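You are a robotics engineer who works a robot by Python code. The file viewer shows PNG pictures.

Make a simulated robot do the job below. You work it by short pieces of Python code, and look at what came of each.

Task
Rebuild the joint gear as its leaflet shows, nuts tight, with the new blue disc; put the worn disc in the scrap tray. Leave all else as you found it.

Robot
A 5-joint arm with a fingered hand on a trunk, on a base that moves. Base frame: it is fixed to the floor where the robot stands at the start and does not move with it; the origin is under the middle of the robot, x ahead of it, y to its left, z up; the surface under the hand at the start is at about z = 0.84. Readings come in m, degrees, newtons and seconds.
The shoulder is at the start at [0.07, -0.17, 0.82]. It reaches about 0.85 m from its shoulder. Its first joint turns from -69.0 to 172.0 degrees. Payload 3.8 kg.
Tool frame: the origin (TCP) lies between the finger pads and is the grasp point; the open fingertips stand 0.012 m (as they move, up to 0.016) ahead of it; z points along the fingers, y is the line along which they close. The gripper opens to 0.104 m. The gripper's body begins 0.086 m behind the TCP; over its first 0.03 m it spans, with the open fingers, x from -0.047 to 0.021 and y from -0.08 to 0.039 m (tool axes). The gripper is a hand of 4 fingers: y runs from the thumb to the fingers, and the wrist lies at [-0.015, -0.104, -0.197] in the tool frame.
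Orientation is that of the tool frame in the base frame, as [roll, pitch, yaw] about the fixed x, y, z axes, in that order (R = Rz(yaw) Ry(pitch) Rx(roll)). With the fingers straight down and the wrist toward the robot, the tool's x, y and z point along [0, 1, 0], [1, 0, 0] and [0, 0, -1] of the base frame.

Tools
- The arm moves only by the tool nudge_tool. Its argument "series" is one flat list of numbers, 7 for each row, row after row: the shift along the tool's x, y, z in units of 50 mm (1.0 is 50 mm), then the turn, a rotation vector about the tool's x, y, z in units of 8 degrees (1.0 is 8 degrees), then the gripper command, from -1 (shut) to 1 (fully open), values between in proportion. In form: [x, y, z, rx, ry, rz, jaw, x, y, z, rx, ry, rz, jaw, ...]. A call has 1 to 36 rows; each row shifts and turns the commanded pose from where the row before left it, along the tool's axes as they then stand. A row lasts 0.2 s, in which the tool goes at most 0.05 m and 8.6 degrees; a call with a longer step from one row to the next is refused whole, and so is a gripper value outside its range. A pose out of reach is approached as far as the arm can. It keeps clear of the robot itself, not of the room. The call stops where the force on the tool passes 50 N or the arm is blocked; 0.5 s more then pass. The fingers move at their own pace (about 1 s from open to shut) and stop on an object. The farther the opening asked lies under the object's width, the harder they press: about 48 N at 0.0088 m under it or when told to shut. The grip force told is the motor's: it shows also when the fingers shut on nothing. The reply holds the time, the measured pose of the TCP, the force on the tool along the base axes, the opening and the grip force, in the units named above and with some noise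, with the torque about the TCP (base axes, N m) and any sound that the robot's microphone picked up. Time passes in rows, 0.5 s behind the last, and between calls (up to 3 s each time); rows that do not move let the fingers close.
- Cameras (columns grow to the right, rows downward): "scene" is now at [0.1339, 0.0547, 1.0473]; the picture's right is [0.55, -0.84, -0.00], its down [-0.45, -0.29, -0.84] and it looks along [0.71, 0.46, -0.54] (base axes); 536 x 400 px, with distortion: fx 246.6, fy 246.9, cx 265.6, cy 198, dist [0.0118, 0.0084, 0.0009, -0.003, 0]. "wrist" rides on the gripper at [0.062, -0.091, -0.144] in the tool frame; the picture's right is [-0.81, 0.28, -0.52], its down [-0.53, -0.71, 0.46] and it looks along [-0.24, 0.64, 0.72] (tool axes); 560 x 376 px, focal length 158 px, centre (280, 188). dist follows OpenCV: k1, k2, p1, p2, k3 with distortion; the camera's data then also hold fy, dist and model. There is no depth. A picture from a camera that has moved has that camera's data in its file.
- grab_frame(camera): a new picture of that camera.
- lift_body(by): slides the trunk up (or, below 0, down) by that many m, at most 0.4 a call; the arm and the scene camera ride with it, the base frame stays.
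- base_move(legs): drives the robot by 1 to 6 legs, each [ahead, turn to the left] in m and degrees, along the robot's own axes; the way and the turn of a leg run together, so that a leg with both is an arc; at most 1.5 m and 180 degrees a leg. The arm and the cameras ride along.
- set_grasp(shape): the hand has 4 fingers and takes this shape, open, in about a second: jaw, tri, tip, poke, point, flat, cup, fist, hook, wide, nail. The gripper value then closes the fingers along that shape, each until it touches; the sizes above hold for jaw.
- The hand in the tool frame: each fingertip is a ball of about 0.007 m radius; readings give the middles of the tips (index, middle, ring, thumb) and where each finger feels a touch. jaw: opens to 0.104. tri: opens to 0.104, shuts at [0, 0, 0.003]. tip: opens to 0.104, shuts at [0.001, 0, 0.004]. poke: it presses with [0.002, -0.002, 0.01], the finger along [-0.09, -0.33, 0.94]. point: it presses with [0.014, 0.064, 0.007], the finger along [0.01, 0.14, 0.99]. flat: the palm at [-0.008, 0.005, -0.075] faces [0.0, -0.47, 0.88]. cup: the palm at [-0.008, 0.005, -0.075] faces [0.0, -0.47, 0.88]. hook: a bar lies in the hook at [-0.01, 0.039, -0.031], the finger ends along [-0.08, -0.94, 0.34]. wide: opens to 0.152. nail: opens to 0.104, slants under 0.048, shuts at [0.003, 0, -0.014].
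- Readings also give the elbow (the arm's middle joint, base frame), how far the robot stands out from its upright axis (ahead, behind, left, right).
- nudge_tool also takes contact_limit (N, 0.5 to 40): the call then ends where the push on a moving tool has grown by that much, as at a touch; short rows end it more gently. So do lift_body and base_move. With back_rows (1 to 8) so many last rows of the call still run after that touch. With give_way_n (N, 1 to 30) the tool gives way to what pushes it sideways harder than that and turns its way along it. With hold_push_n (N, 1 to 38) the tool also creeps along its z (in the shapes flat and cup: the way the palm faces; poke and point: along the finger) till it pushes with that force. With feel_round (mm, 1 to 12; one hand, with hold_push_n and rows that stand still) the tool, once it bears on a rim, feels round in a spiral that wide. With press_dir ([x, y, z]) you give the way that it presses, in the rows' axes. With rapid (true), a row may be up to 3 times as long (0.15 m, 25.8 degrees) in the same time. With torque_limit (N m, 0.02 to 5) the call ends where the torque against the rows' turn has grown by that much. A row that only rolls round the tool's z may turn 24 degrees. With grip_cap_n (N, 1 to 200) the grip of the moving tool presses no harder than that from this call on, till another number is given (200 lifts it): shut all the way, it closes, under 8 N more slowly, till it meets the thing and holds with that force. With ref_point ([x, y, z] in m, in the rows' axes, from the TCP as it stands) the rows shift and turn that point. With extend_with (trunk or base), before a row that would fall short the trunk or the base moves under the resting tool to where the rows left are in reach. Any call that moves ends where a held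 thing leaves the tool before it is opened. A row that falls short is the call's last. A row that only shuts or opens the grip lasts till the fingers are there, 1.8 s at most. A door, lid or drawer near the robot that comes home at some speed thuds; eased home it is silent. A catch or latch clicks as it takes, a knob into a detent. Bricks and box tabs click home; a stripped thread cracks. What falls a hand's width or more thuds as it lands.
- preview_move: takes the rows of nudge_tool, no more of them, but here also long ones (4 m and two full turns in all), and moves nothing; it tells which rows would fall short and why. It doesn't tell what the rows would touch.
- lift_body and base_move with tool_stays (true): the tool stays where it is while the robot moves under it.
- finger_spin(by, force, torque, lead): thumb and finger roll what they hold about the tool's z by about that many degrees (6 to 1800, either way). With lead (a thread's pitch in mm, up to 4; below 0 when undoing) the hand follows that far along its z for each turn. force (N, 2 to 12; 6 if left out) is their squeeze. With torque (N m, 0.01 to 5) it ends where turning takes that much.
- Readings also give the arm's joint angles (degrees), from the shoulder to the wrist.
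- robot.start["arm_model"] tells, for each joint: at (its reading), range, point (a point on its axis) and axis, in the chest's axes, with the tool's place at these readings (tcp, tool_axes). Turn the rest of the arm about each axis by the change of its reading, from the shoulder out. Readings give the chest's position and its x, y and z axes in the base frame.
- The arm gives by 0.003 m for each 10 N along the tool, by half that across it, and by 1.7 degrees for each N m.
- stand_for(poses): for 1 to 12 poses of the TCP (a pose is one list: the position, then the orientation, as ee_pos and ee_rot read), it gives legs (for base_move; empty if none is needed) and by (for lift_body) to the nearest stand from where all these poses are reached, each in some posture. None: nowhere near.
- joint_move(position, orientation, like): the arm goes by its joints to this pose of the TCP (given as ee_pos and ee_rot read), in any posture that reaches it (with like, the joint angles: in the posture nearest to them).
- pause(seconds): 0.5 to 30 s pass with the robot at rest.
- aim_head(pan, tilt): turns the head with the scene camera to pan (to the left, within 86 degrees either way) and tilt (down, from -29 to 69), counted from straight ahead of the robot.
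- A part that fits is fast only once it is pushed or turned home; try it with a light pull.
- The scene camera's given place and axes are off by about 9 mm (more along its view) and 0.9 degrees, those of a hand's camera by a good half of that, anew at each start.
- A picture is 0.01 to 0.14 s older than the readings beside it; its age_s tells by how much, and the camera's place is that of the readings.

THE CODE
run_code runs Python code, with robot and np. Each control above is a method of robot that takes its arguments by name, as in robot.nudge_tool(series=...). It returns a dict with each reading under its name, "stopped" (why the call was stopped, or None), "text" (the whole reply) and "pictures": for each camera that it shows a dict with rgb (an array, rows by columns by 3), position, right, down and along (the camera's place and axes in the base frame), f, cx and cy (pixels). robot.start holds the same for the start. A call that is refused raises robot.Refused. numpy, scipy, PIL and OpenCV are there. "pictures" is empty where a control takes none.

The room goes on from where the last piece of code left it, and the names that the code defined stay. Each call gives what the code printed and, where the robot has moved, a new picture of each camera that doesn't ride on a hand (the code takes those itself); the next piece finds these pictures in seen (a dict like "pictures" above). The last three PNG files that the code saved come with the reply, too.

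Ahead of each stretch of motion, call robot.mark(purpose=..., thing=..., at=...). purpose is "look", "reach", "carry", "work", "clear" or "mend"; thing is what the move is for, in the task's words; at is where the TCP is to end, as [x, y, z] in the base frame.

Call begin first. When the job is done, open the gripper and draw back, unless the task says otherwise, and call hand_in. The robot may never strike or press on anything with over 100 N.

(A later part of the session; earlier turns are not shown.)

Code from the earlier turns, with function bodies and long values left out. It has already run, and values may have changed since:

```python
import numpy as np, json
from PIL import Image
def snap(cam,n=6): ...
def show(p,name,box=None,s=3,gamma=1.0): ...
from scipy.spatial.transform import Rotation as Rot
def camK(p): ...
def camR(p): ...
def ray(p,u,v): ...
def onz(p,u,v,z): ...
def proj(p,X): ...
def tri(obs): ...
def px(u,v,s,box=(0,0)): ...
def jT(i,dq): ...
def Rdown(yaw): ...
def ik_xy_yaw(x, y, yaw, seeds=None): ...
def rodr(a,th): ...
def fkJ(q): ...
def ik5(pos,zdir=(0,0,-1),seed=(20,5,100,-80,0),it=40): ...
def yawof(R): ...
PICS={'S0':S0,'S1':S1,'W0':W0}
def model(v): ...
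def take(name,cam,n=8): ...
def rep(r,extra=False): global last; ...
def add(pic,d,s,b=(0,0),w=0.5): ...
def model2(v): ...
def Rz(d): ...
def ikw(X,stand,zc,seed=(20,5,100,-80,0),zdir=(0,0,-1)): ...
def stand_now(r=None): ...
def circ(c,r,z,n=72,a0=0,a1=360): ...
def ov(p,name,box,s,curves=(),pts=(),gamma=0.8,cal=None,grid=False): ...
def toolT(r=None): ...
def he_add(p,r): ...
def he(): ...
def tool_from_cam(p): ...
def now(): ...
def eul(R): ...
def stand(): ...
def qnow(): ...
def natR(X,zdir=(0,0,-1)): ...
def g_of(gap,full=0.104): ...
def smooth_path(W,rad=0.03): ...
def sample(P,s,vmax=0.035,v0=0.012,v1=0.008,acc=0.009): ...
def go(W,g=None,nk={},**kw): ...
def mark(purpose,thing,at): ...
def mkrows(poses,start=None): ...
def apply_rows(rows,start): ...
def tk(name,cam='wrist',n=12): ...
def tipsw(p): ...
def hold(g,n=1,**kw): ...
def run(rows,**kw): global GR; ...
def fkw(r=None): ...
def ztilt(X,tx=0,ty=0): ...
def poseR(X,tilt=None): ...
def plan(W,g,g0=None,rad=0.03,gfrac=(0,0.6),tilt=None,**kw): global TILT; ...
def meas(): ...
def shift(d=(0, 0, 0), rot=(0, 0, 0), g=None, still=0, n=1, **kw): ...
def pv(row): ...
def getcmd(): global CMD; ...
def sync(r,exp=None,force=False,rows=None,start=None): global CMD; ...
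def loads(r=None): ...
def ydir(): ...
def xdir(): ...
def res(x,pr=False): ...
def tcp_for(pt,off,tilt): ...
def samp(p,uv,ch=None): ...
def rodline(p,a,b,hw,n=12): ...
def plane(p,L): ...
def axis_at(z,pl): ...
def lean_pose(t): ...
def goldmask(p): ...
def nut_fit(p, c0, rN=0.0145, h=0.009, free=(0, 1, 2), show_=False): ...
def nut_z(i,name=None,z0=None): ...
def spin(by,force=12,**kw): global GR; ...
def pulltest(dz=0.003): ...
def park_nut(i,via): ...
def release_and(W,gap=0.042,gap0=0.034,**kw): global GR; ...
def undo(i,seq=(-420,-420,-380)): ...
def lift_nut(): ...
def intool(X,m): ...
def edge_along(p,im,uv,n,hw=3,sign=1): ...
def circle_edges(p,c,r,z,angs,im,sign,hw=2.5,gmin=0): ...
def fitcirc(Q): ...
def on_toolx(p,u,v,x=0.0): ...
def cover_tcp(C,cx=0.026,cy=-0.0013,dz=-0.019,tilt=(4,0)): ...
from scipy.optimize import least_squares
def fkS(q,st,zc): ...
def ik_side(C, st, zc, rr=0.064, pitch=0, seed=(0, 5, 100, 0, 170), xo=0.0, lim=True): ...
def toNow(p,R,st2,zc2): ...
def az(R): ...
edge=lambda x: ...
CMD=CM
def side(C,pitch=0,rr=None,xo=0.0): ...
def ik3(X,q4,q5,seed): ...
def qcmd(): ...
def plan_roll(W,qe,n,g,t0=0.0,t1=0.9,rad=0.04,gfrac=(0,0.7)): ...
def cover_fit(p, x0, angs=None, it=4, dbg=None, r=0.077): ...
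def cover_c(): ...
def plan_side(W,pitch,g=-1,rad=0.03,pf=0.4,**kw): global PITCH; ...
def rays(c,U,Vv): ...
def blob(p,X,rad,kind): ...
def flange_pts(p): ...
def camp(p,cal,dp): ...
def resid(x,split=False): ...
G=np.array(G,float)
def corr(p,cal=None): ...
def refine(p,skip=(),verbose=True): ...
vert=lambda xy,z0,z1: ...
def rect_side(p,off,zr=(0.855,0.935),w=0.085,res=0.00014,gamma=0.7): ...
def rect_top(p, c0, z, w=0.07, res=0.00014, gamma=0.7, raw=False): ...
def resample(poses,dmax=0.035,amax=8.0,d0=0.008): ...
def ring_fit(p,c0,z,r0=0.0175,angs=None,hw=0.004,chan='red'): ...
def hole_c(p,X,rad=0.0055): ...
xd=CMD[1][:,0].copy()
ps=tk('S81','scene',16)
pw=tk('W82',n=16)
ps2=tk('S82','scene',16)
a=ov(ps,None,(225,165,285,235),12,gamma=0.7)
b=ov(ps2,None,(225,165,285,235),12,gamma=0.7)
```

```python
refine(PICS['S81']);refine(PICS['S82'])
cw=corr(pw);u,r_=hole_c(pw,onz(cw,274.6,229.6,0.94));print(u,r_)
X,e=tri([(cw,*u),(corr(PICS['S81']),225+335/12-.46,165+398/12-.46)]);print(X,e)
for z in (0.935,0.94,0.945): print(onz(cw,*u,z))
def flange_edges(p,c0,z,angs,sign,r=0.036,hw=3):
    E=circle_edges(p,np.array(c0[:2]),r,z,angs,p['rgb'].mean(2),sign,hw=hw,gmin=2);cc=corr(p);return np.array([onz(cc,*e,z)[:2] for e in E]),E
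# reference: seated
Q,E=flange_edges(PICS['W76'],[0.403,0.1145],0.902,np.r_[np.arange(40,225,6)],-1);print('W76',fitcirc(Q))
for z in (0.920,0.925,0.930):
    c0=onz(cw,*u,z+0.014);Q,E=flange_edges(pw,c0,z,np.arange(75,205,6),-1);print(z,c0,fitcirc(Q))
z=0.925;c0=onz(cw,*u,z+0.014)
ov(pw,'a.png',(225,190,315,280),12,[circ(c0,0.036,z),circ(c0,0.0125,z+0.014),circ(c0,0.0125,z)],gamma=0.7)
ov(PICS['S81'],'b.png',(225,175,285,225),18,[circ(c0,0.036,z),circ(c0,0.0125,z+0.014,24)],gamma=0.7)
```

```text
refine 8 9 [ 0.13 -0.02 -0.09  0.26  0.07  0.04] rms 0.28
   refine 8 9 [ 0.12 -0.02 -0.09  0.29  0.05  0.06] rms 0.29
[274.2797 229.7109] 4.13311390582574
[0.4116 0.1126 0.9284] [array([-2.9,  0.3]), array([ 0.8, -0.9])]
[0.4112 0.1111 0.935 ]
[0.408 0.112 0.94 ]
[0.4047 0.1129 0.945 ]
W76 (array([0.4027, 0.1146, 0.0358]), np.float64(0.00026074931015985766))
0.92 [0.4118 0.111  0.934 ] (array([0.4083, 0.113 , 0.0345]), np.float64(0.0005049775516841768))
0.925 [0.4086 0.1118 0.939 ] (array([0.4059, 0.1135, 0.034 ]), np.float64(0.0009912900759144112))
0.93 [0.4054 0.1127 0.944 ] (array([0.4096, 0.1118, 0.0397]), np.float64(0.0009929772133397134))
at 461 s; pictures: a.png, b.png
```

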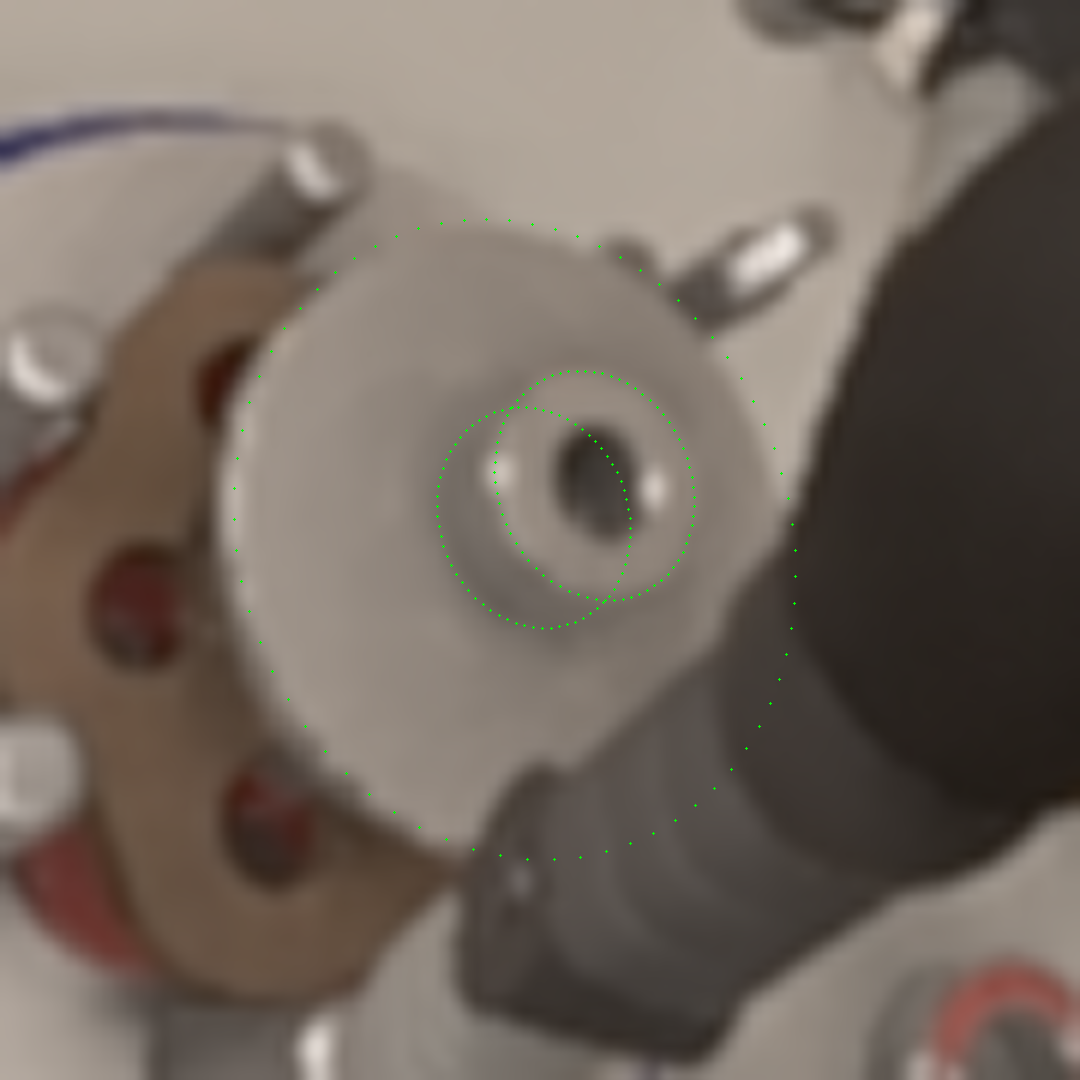

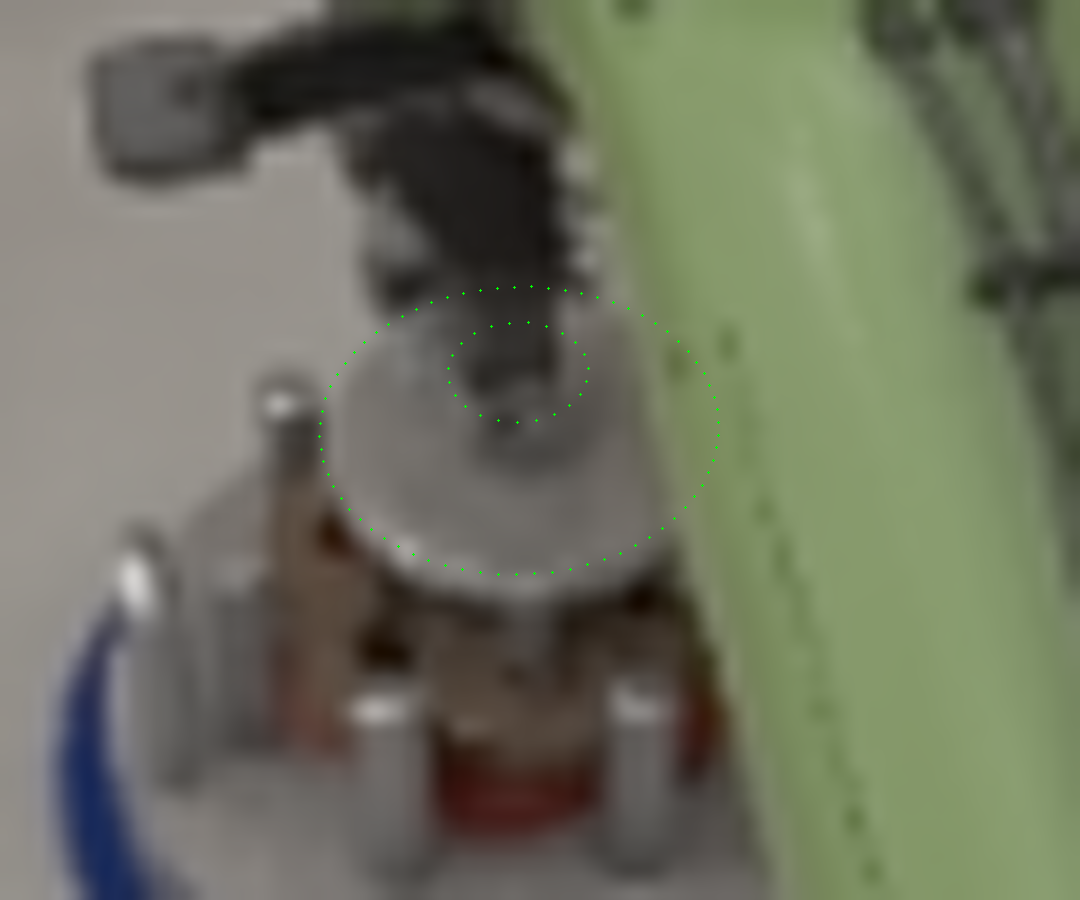

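```python
def zp(L,box,s): return [(box[0]+(a+.5)/s-.5,box[1]+(b+.5)/s-.5) for a,b in L]
def circ3(x,r,dz,n=360):
    Rr=Rot.from_rotvec([x[3],x[4],0],degrees=True).as_matrix();a=np.linspace(0,2*np.pi,n)
    return x[:3]+(Rr@np.c_[r*np.cos(a),r*np.sin(a),np.full(n,dz)].T).T
def dist_curve(c,C,pts):
    U=proj(c,C);out=[]
    for q in pts:
        i=min(np.argmin(np.linalg.norm(U-q,axis=1)),len(U)-2);t=U[i+1]-U[i];t/=np.linalg.norm(t);out.append(t[0]*(q[1]-U[i,1])-t[1]*(q[0]-U[i,0]))
    return np.array(out)
Ew=zp([(500,228),(580,243),(690,328),(745,410),(775,480),(243,430),(238,520),(275,680),(330,750),(400,810),(460,850),(300,290)],(225,190),12)
Es=zp([(403,548),(520,585),(600,570),(325,440),(350,500)],(225,175),18);cs=corr(PICS['S81'])
def res(x): return np.r_[dist_curve(cw,circ3(x,0.0355,0),Ew)/0.3,dist_curve(cs,circ3(x,0.0355,0),Es)/0.4,(proj(cw,circ3(x,0,0.014,2)[0])[0]-u)/0.3,x[3:]/3]
s=least_squares(res,[0.409,0.112,0.923,0,0],x_scale=[.001,.001,.001,1,1]);print(s.x,np.round(s.fun,1));print(circ3(s.x,0,0.008,2)[0])
```

```text
[0.4078 0.1122 0.9254 0.7894 1.0449] [-1.2  0.4 -0.4 -0.2  0.9 -0.3 -1.   0.7 -1.  -1.1  1.8  3.3  0.1  1.8  1.6 -0.8 -0.7 -0.8  0.3  0.3  0.3]
[0.4079 0.1121 0.9334]
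at 461 s; pictures: none, as the robot has not moved
```

```python
Xc=np.array([0.4080,0.1120,0.9385]);Xc=Xc-0.0005*poseR(Xc)[:,0]
go([Xc+[0,0,0.012]],g=g_of(0.040),gfrac=(0,0.8),vmax=0.005,v0=0.005,v1=0.004)
pw=tk('W83',n=12);refine(pw);cw2=corr(pw);u2,r_=hole_c(pw,[0.408,0.112,0.939]);print(tri([(cw,*u),(cw2,*u2)]),onz(cw2,*u2,0.939))
ov(pw,'a.png',(215,170,325,280),10,[circ([0.408,0.112],0.0355,0.925),circ([0.408,0.112],0.0125,0.939)],tipsw(pw),gamma=0.7)
```

```text
t 462.3 pos [0.4079, 0.1133, 0.95] rot [179.9, 0.1, 112.4] F [1.5, -0.7, 0.0] M [-0.01, 0.02, 0.0] gap 0.044 grip 4.0 stopped: None
    joint angles: [37.5, 1.2, 0.0, 80.1, 0.0, -80.5, 1.4]
    joints allow a turn about the tool's z of: [0.0, 0.0]
    chest position: [-0.2709, -0.0113, 1.2925]
    meas [0.4086 0.1125 0.9499] [179.87   0.08 112.43] | cmd [0.4082 0.1115 0.9505] [180.     0.   112.23] kept 
    tips [[0.0012, 0.0286, 0.0041], [-0.0085, -0.0043, -0.0463], [-0.025, -0.0069, -0.0563], [-0.0005, -0.03, 0.003]]
   refine 14 4 [-0.53  0.02 -0.17 -0.18 -0.78  0.13] rms 0.34
(array([0.4052, 0.1128, 0.9442]), [array([-0., -0.]), array([0., 0.])]) [0.4088 0.1119 0.939 ]
at 462 s; pictures: scene, a.png
```

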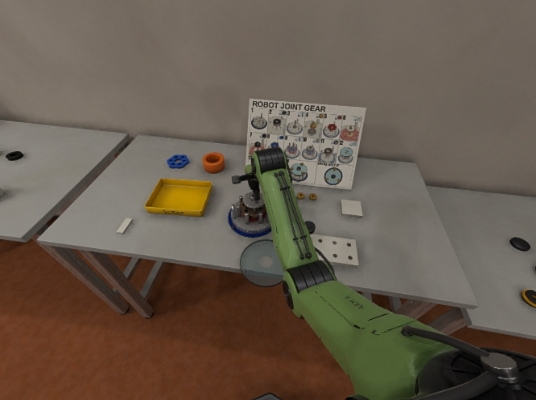

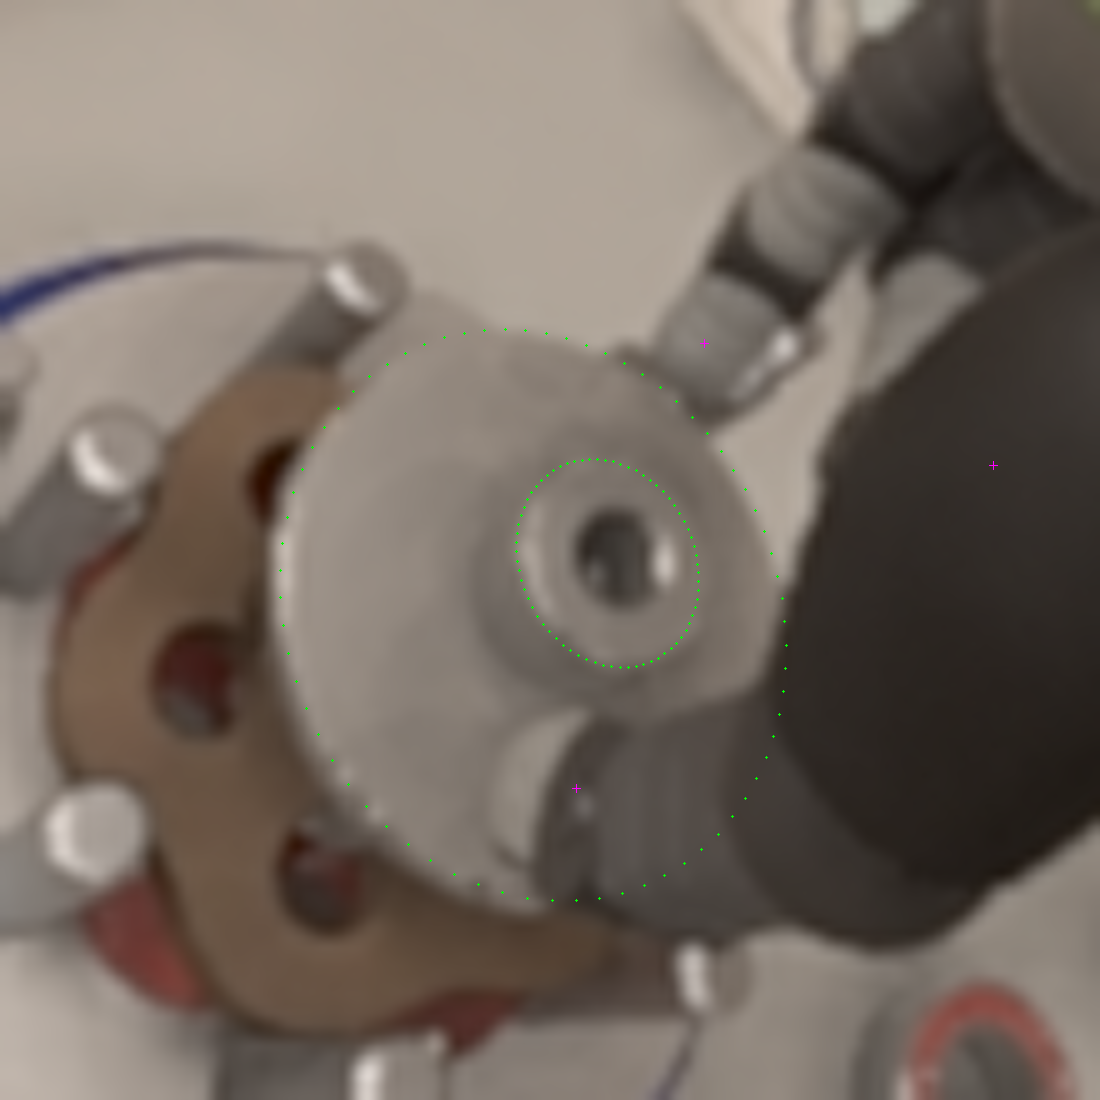

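```python
go([[0.4080,0.1115,0.9400]],g=g_of(0.034),gfrac=(0,0.3),nk=dict(contact_limit=2),vmax=0.003,v0=0.003,v1=0.003)
r=hold(-1,3,grip_cap_n=10);loads()
pw=tk('W84',n=12);refine(pw)
go([CMD[0]+[0,0,0.012]],vmax=0.004,v0=0.003,v1=0.004);loads()
pw2=tk('W85',n=12);refine(pw2)
a=ov(pw,None,(215,175,315,285),8,gamma=0.7);b=ov(pw2,None,(215,175,315,285),8,gamma=0.7)
Image.fromarray(np.hstack([a,b])).save('a.png')
```

```text
t 463.5 pos [0.4081, 0.1111, 0.9416] rot [179.9, 0.1, 112.4] F [0.1, 0.1, 1.0] M [0.01, -0.02, 0.0] gap 0.0339 grip 0.1 stopped: None
    joint angles: [36.9, 1.2, 0.0, 79.1, 0.0, -78.9, 1.4]
    joints allow a turn about the tool's z of: [0.0, 0.0]
    chest position: [-0.2707, -0.0114, 1.2925]
    meas [0.4089 0.112  0.9403] [179.86   0.1  112.41] | cmd [0.408  0.1115 0.94  ] [180.     0.   112.23] kept 
    tips [[0.0002, 0.0248, 0.0036], [-0.0085, -0.0043, -0.0463], [-0.025, -0.0069, -0.0563], [0.0, -0.0243, 0.0027]]
t 465.4 pos [0.408, 0.1111, 0.9414] rot [179.9, 0.1, 112.4] F [0.1, 0.3, 0.0] M [-0.02, 0.01, 0.0] gap 0.02 grip 9.9 stopped: None
    mean force: [0.03, 0.03, 0.02]
    touch: [[-0.0003, 0.013, 0.0033], -, -, [0.0009, -0.0109, 0.0034]]
    joint angles: [36.9, 1.2, 0.0, 79.1, 0.0, -78.9, 1.4]
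    joints allow a turn about the tool's z of: [0.0, 0.0]
    chest position: [-0.2707, -0.0114, 1.2925]
    meas [0.4089 0.1119 0.9402] [179.86   0.1  112.41] | cmd [0.408  0.1115 0.94  ] [180.     0.   112.23] kept 
    tips [[0.0005, 0.0174, 0.0037], [-0.0076, -0.0046, -0.0565], [-0.0246, -0.0063, -0.0642], [-0.0001, -0.0164, 0.0028]]
    tool F [ 0.02  0.04 -0.02] tool M [ 0.017 -0.015 -0.   ]
   refine 12 2 [-0.33 -0.45 -0.04  0.4  -0.34  0.24] rms 0.33
t 466.5 pos [0.4101, 0.1114, 0.9525] rot [179.8, 0.1, 112.4] F [0.2, 0.7, -0.6] M [-0.01, 0.04, 0.0] gap 0.02 grip 9.4 stopped: None
    touch: [[0.0003, 0.0126, 0.0039], -, -, [0.0003, -0.011, 0.0031]]
    joint angles: [37.7, 1.3, 0.0, 80.1, 0.0, -80.7, 1.4]
    joints allow a turn about the tool's z of: [0.0, 0.0]
    chest position: [-0.2706, -0.0113, 1.2925]
    meas [0.4097 0.1116 0.9519] [179.86   0.14 112.4 ] | cmd [0.408  0.1115 0.952 ] [180.    -0.   112.25] kept 
    tips [[0.0005, 0.0174, 0.0037], [-0.0077, -0.0026, -0.0578], [-0.0259, -0.0044, -0.0652], [-0.0001, -0.0164, 0.0028]]
    tool F [0.57 0.45 0.6 ] tool M [0.041 0.006 0.   ]
   refine 13 4 [ 0.35 -0.15 -0.51 -0.37  0.11 -0.04] rms 0.41
at 467 s; pictures: scene, a.png
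```

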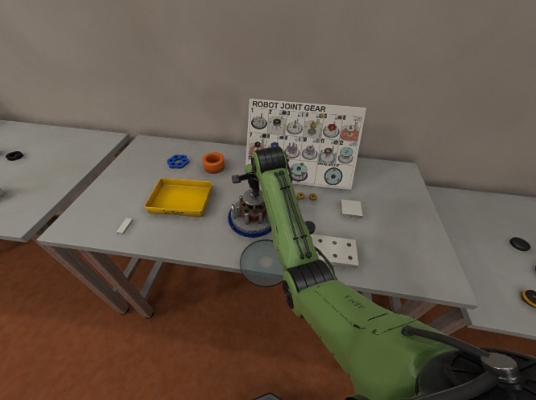

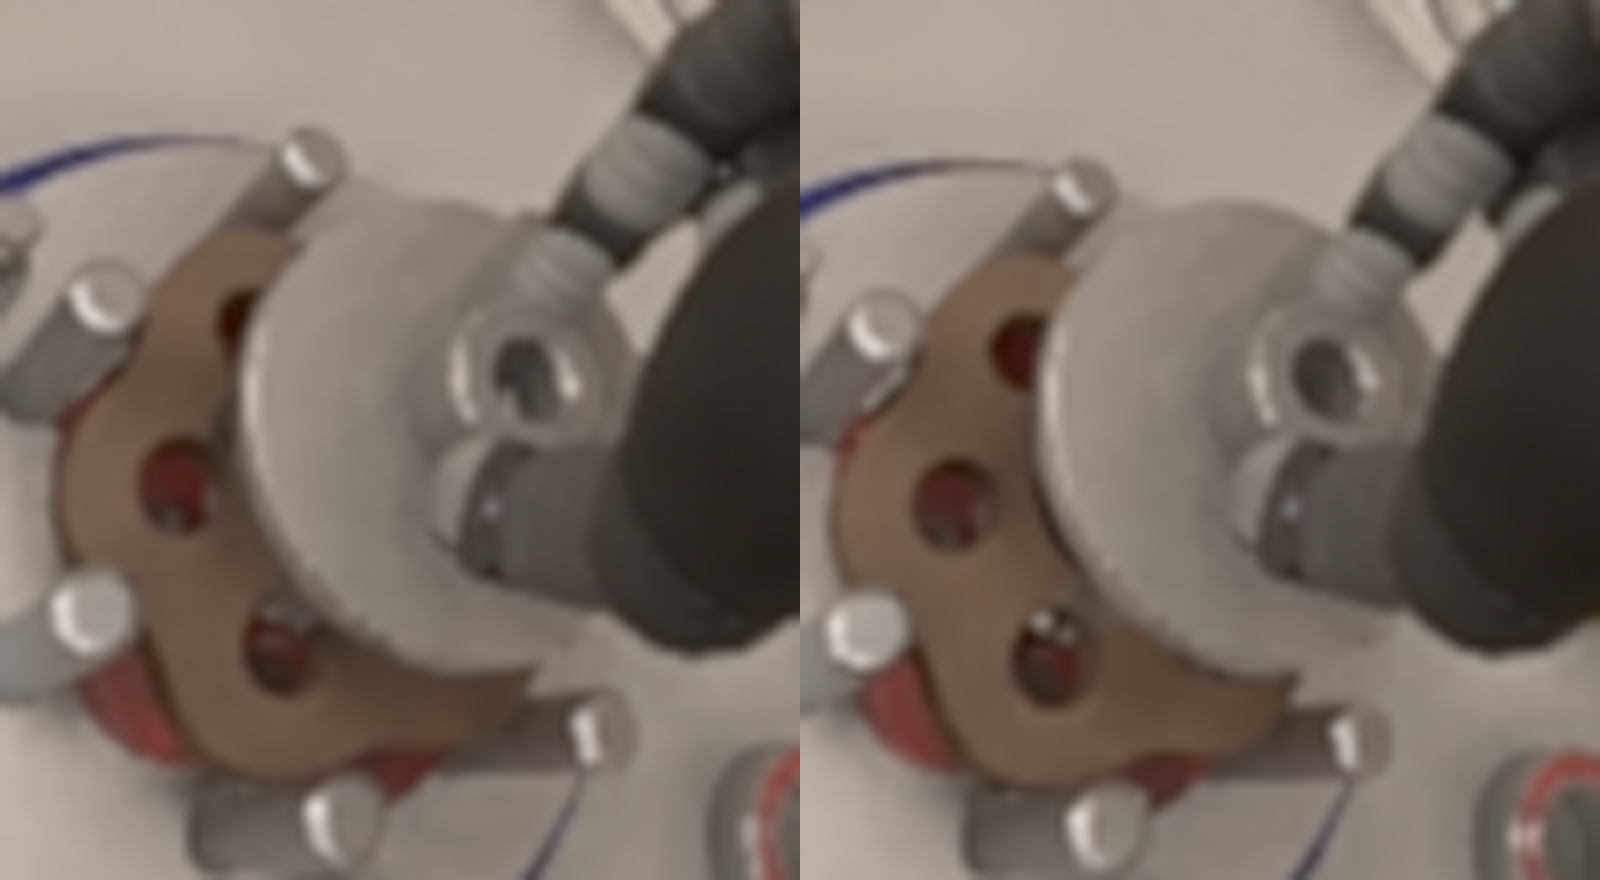

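```python
KP=np.array([0.405,-0.090])
mark('carry','carrier (to the bench)',[KP[0],KP[1],0.886])
go([[CMD[0][0],CMD[0][1],0.99],[KP[0],KP[1],0.99],[KP[0],KP[1],0.897]],vmax=0.030,rad=0.03,v0=0.008)
pw=tk('W86',n=12)
go([[KP[0],KP[1],0.883]],nk=dict(contact_limit=1.8),vmax=0.003,v0=0.003,v1=0.002);loads()
pw=tk('W87',n=16);refine(pw);ps=tk('S87','scene',16);refine(ps)
ov(pw,'a.png',(215,170,325,280),10,[],tipsw(pw),gamma=0.7)
show(ps,'b.png',(222,180,287,245),16,0.8)
```

```text
t 469.6 pos [0.405, -0.0909, 0.8982] rot [-179.9, -0.2, 78.4] F [-0.5, -0.3, 0.1] M [-0.01, 0.01, -0.04] gap 0.0173 grip 10.3 stopped: None
    joint angles: [22.4, 20.9, 0.0, 90.1, 0.0, -81.6, 33.4]
    joints allow a turn about the tool's z of: [0.0, 0.0]
    chest position: [-0.2707, -0.0114, 1.2925]
    meas [ 0.4054 -0.0899  0.8971] [179.99  -0.2   78.34] | cmd [ 0.405 -0.09   0.897] [180.    -0.    78.38] kept 
    tips [[0.0031, 0.0073, 0.0012], [-0.0077, -0.0026, -0.0578], [-0.0259, -0.0044, -0.0652], [0.0012, -0.0056, 0.0]]
t 470.9 pos [0.4056, -0.0902, 0.8975] rot [-179.9, -0.3, 78.4] F [-0.2, 0.0, -0.2] M [0.0, 0.01, -0.01] gap 0.0 grip 9.8 stopped: stopped in row 1: the held thing left the tool; the commanded pose is now the measured one
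    joint angles: [22.5, 20.8, 0.0, 90.0, 0.0, -81.5, 33.4]
    joints allow a turn about the tool's z of: [0.0, 0.0]
    chest position: [-0.2707, -0.0115, 1.2925]
    stopped in row 1: the held thing left the tool; the commanded pose is now the measured one
    meas [ 0.4061 -0.0894  0.897 ] [-180.     -0.26   78.33] | cmd [ 0.4049 -0.0898  0.8971] [-179.98   -0.2    78.36] read 
    tips [[0.0019, 0.0024, 0.0043], [-0.0076, -0.0039, -0.0508], [-0.0251, -0.0065, -0.058], [-0.0009, -0.0073, 0.0042]]
    tool F [-0.04 -0.2   0.2 ] tool M [ 0.01  -0.002  0.01 ]
   refine 2 5 [ 0.39 -0.08 -0.39  0.09 -0.4   0.44] rms 0.66
   refine 15 5 [-0.   -0.07  0.03  0.24  0.05  0.28] rms 0.4
at 472 s; pictures: scene, a.png, b.png
```

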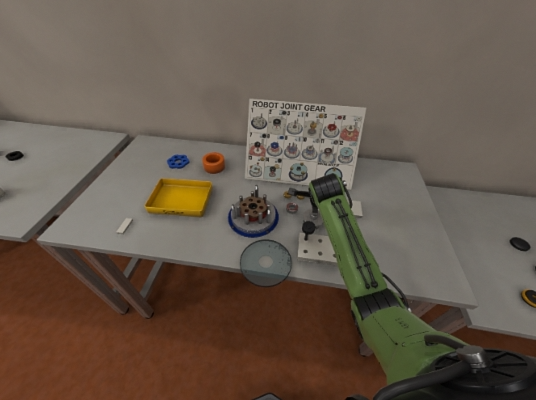

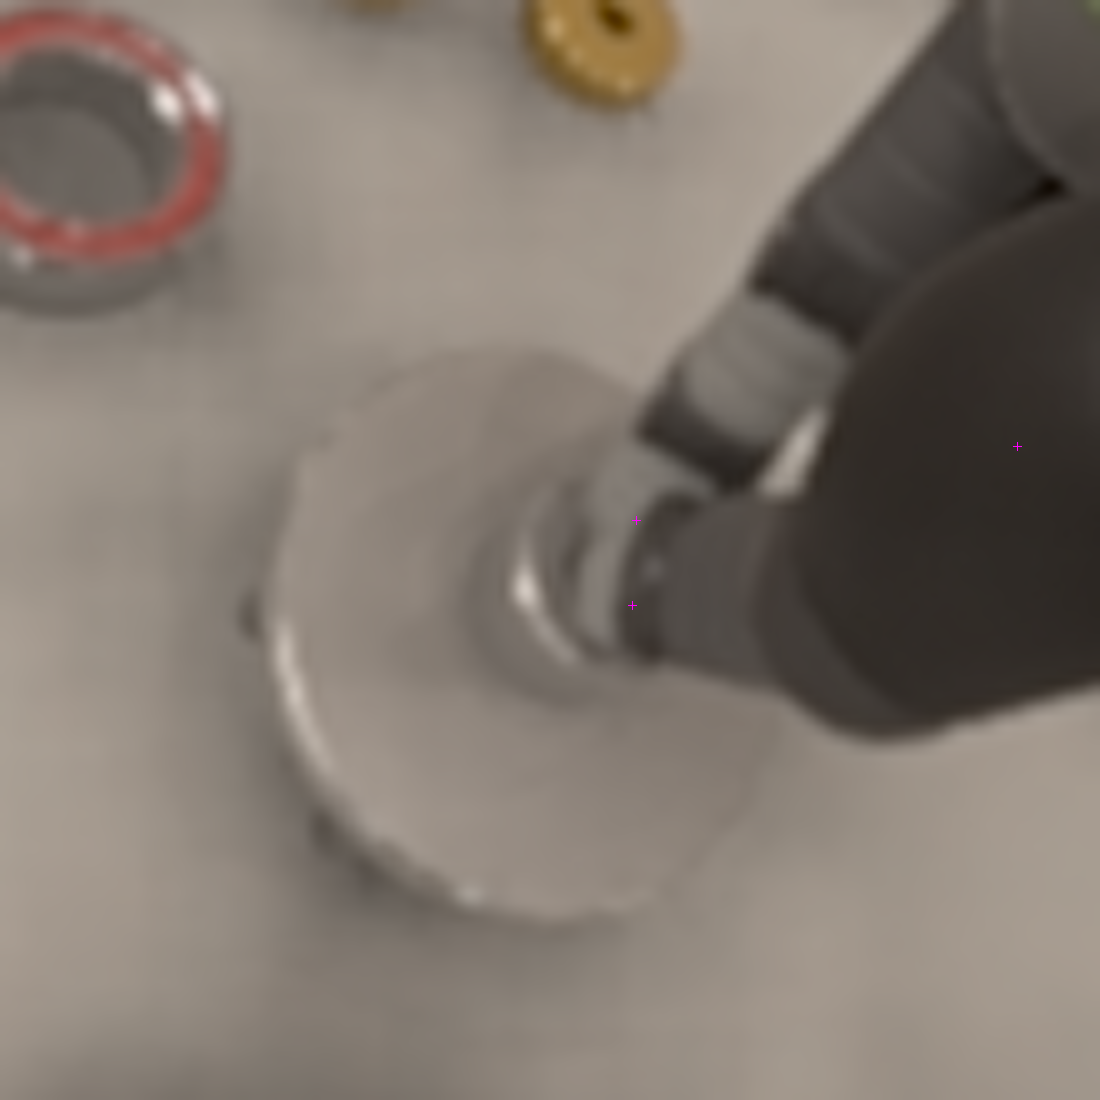

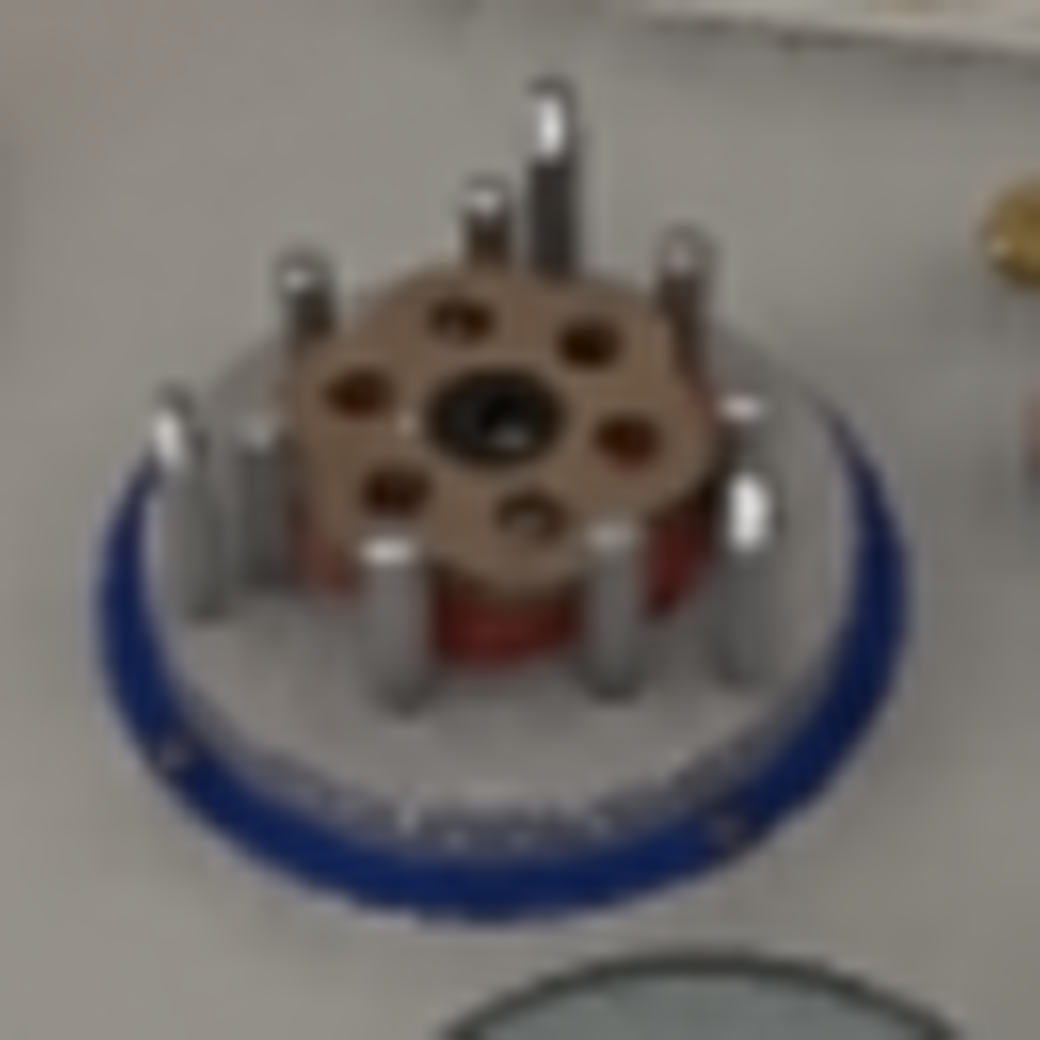

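```python
mark('reach','worn disc',[0.399,0.123,0.894])
go([[KP[0],KP[1],0.965],[0.425,0.05,0.968]],g=0.6,gfrac=(0.3,1.0),vmax=0.030,rad=0.04,v0=0.006,v1=0.012)
pw=tk('W88',n=24);refine(pw);ps=tk('S88','scene',24);refine(ps)
Image.fromarray(rect_top(pw,G,0.8945,w=0.07,res=0.00013)).save('a.png')
show(ps,'b.png',(280,185,345,245),16,0.8)
```

```text
t 474.7 pos [0.4259, 0.0498, 0.9694] rot [179.9, 0.0, 101.9] F [-0.1, -0.3, 0.0] M [0.0, 0.0, 0.0] gap 0.0822 grip 0.1 stopped: None
    joint angles: [37.5, 7.5, 0.0, 83.8, 0.0, -84.9, 9.8]
    joints allow a turn about the tool's z of: [0.0, 0.0]
    chest position: [-0.2707, -0.0113, 1.2925]
    meas [0.4258 0.0504 0.9693] [179.95   0.06 101.84] | cmd [0.425 0.05  0.968] [180.     0.   101.65] kept 
    tips [[-0.0009, 0.0481, 0.0039], [-0.0091, -0.0042, -0.0467], [-0.0254, -0.0071, -0.0545], [-0.0002, -0.0479, 0.0026]]
   refine 13 1 [ 0.82  0.43 -0.13 -0.49  0.77 -0.51] rms 0.64
   refine 10 3 [ 0.04 -0.02 -0.02  0.28  0.06 -0.22] rms 0.23
at 475 s; pictures: scene, a.png, b.png
```

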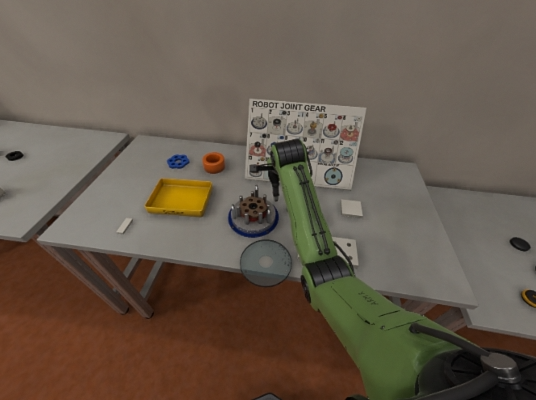

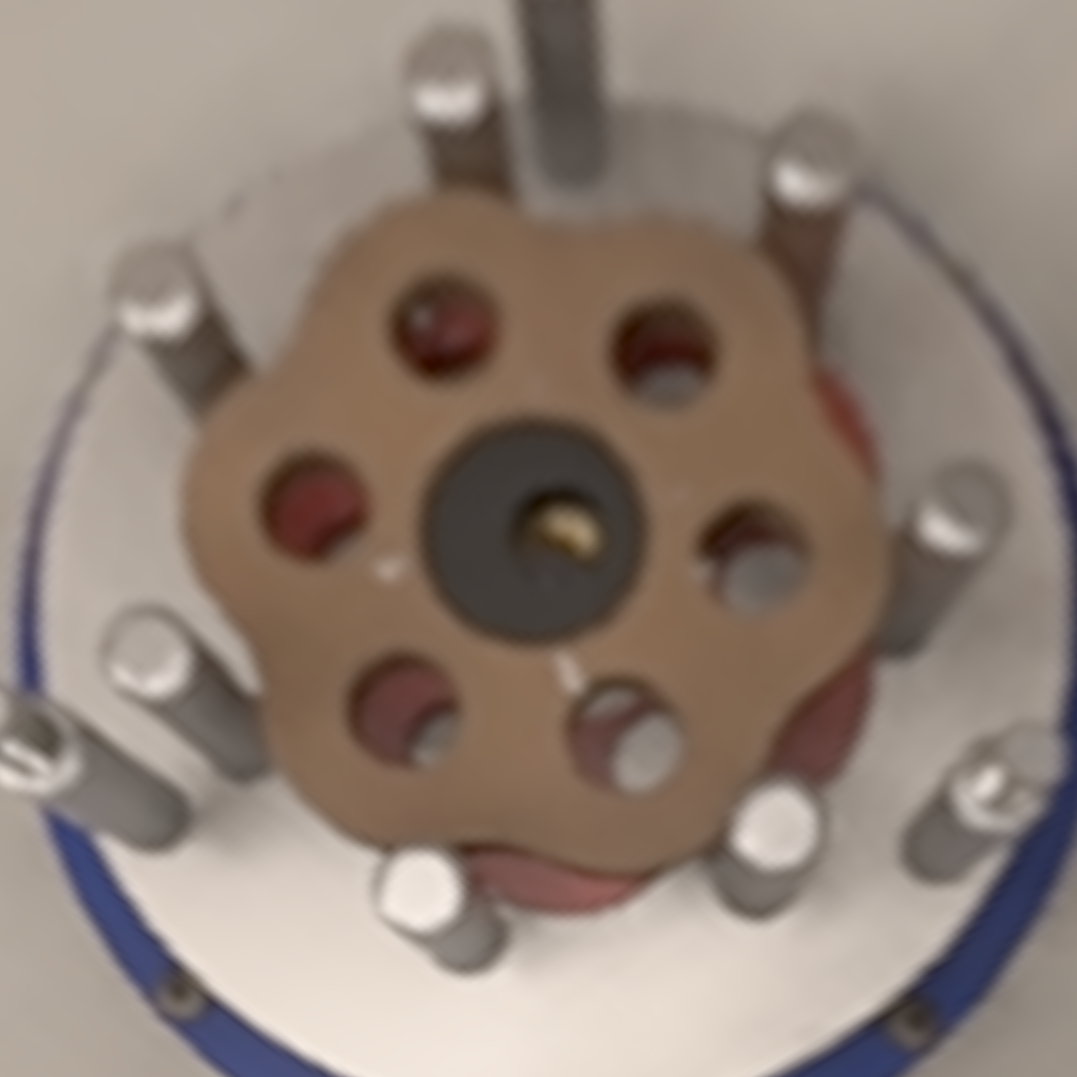

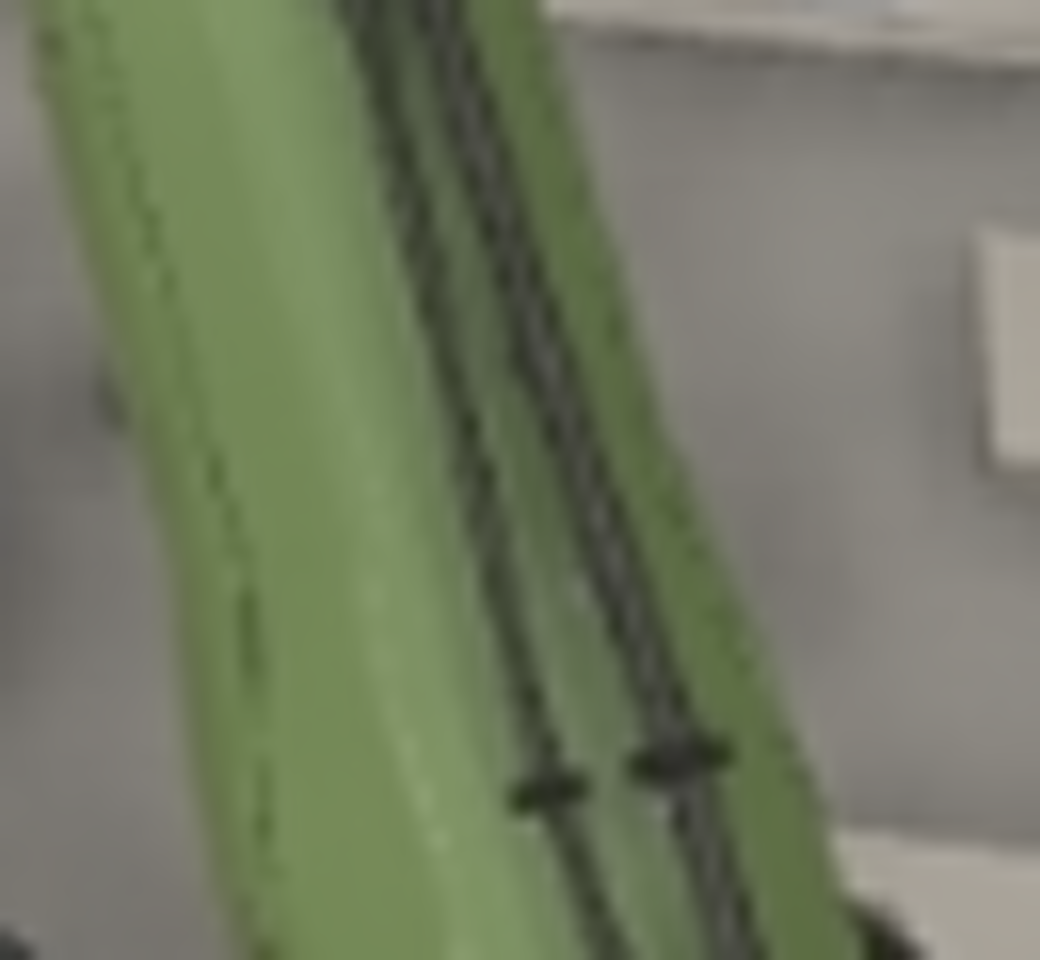

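```python
def radial_edges(p,c0,z,im,angs,r0,hw,sign,gmin=0):
    c=corr(p);out=[]
    for k,an in enumerate(np.radians(angs)):
        rr=r0[k] if hasattr(r0,'__len__') else r0
        d=np.array([np.cos(an),np.sin(an)]);s=np.linspace(rr-hw,rr+hw,61);X=np.c_[np.array(c0[:2])+s[:,None]*d,np.full(61,z)]
        g=np.gradient(samp(p,proj(c,X),im))*sign;i=np.argmax(g[2:-2])+2
        out.append((np.degrees(an),s[i],g[i]))
    o=np.array(out);return o[o[:,2]>gmin]
def pol(c0,o): return np.array(c0[:2])+o[:,1:2]*np.c_[np.cos(np.radians(o[:,0])),np.sin(np.radians(o[:,0]))]
p=PICS['W88'];a=p['rgb'].astype(float);lum=a.mean(2);brown=(a[...,0]-a[...,2])/(a.sum(2)+30)
Dc=G+[0.0011,0.0007]
for z in (0.8935,0.8945,0.8955):
    o=radial_edges(p,Dc,z,a[...,0],np.arange(0,360,10),0.0143,0.003,1);f=fitcirc(pol(Dc,o));print(z,'cam',f)
z=0.8945;o=radial_edges(p,Dc,z,a[...,0],np.arange(0,360,10),0.0143,0.003,1);Dc=fitcirc(pol(Dc,o))[0][:2]
H=[]
for k in range(6):
    an=np.radians(23.9+60*k);h0=Dc+0.0286*np.array([np.cos(an),np.sin(an)])
    o=radial_edges(p,h0,z,a[...,1],np.arange(0,360,15),0.007,0.002,1,0.3);f=fitcirc(pol(h0,o));H.append(f[0]);print(k,len(o),np.round(f[0],4),round(np.linalg.norm(f[0][:2]-Dc),4),round((np.degrees(np.arctan2(*(f[0][:2]-Dc)[::-1])))%60,1))
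angs=np.arange(-70,120,2.);o=radial_edges(p,Dc,z,lum,angs,0.0427+0.0032*np.cos(6*np.radians(angs-23.9)),0.003,1,1.0)
import matplotlib;matplotlib.use('Agg');import matplotlib.pyplot as plt
plt.figure(figsize=(9,4));plt.plot((o[:,0]-23.9+30)%60-30,o[:,1]*1000,'.');plt.grid();plt.savefig('b.png');plt.close()
Image.fromarray(rect_top(p,G,0.911,w=0.075,res=0.00014)).save('a.png')
```

```text
0.8935 cam (array([0.4037, 0.115 , 0.0152]), np.float64(0.00015144161222062694))
0.8945 cam (array([0.4034, 0.1149, 0.0151]), np.float64(0.00014502415744629903))
0.8955 cam (array([0.403 , 0.1149, 0.0151]), np.float64(0.00015874908678505995))
0 24 [0.4299 0.1264 0.0071] 0.0289 23.4
1 24 [0.4067 0.1435 0.0072] 0.0287 23.4
2 24 [0.3806 0.1322 0.0072] 0.0286 23.0
3 18 [0.3771 0.1034 0.0076] 0.0287 23.7
4 21 [0.4002 0.0861 0.0074] 0.029 23.7
5 24 [0.4264 0.0978 0.0072] 0.0287 23.4
Traceback (most recent call last):
  File "code124", line 21, in <module>
    import matplotlib;matplotlib.use('Agg');import matplotlib.pyplot as plt
    ^^^^^^^^^^^^^^^^^
ModuleNotFoundError: No module named 'matplotlib'
at 475 s; pictures: none, as the robot has not moved
```

```python
th=np.abs((o[:,0]-23.4+30)%60-30)
for b in range(0,31,3): m=(th>=b-1.5)&(th<b+1.5);print(b,np.round(np.sort(o[m,1])*1000,1))
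Image.fromarray(rect_top(p,G,0.911,w=0.075,res=0.00014)).save('a.png')
show(p,'b.png',(250,195,300,245),20,0.55)
```

```text
0 [46.3 46.3 46.5 46.8]
3 [46.1 46.2 46.5 46.5]
6 [45.7 45.8 45.9 45.9 46.1 46.1 46.4]
9 [45.5 45.7 46.1]
12 [44.8 45.2 45.2 45.8 46.5]
15 [44.3 44.9]
18 [42.8 43.2 43.5 43.7]
21 [42.1 42.9]
24 [40.3 40.5 40.8 41.2 41.5 41.8 41.8]
27 [40.4 40.5 40.5 41. ]
30 [40.3 40.3 40.4 40.4]
at 475 s; pictures: a.png, b.png
```

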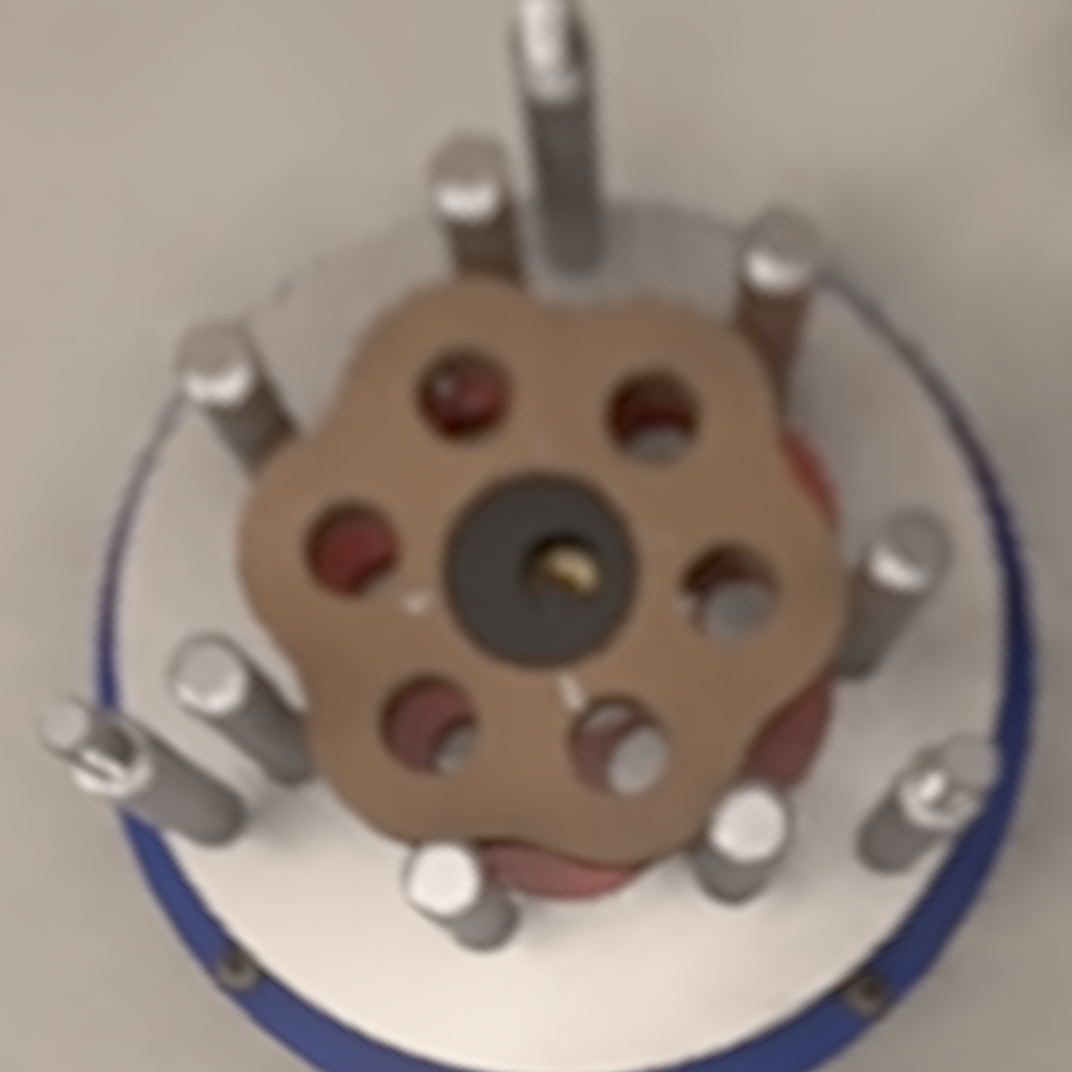

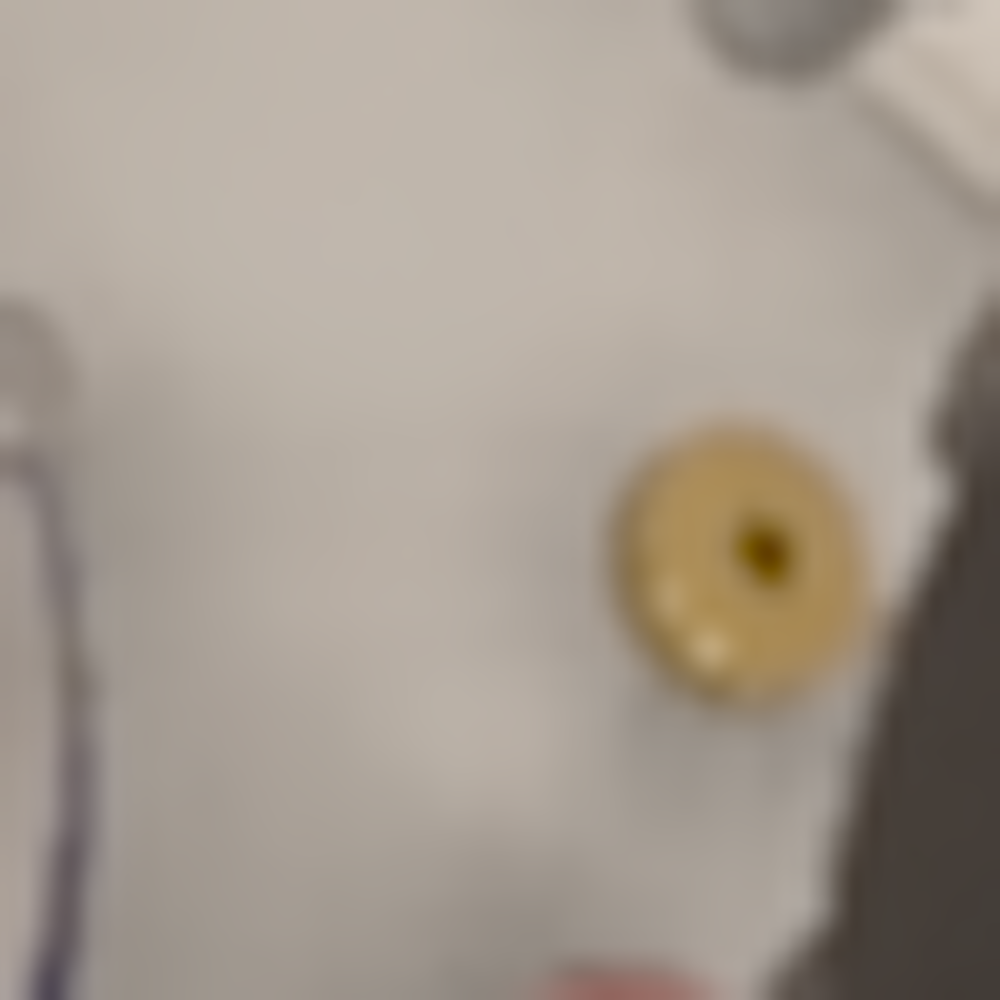

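```python
DW=np.array([0.4034,0.1149]);PHW=23.4
xh=np.array([-np.sin(np.radians(PHW)),np.cos(np.radians(PHW))])
Xd=np.r_[DW+0.004*xh,0.892];print(Xd,eul(poseR(Xd)))
go([[Xd[0],Xd[1],0.962],[Xd[0],Xd[1],0.926]],g=1.0,vmax=0.026,rad=0.03,v0=0.012)
pw=tk('W89',n=16);refine(pw)
def disc_outline(c,ph,z,n=240):
    a=np.linspace(0,360,n);th=np.abs((a-ph+30)%60-30);r=np.interp(th,[0,3,6,9,12,15,18,21,24,27,30],[46.45,46.35,46.1,45.7,45.1,44.4,43.4,42.3,41.2,40.6,40.35])/1000
    return np.c_[c[0]+r*np.cos(np.radians(a)),c[1]+r*np.sin(np.radians(a)),np.full(n,z)]
T=tipsw(pw);T=[T[0],T[3]]
ov(pw,'a.png',(205,140,335,290),8,[disc_outline(DW,PHW,0.8945)]+[circ(t,0.007,0.911,30) for t in T]+[circ(t,0.007,0.8945,30) for t in T],T,gamma=0.7)
```

```text
[0.4018 0.1186 0.892 ] [180.       0.     113.7151]
t 476.1 pos [0.4023, 0.1178, 0.9265] rot [179.9, 0.1, 113.9] F [-0.7, 0.1, -0.4] M [0.0, -0.04, 0.0] gap 0.0923 grip 0.1 stopped: None
    joint angles: [35.7, 0.4, 0.0, 78.3, 0.0, -76.9, 0.3]
    joints allow a turn about the tool's z of: [0.0, 0.0]
    chest position: [-0.2707, -0.0115, 1.2925]
    meas [0.4027 0.1185 0.9258] [179.89   0.09 113.83] | cmd [0.4018 0.1186 0.926 ] [180.    0.  113.7] kept 
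    tips [[-0.0005, 0.0577, 0.0017], [-0.0091, -0.0042, -0.0467], [-0.0254, -0.0071, -0.0545], [-0.0006, -0.0595, 0.0018]]
   refine 11 2 [ 0.03 -0.24 -0.39  0.13 -0.26 -0.15] rms 0.31
at 478 s; pictures: scene, a.png
```

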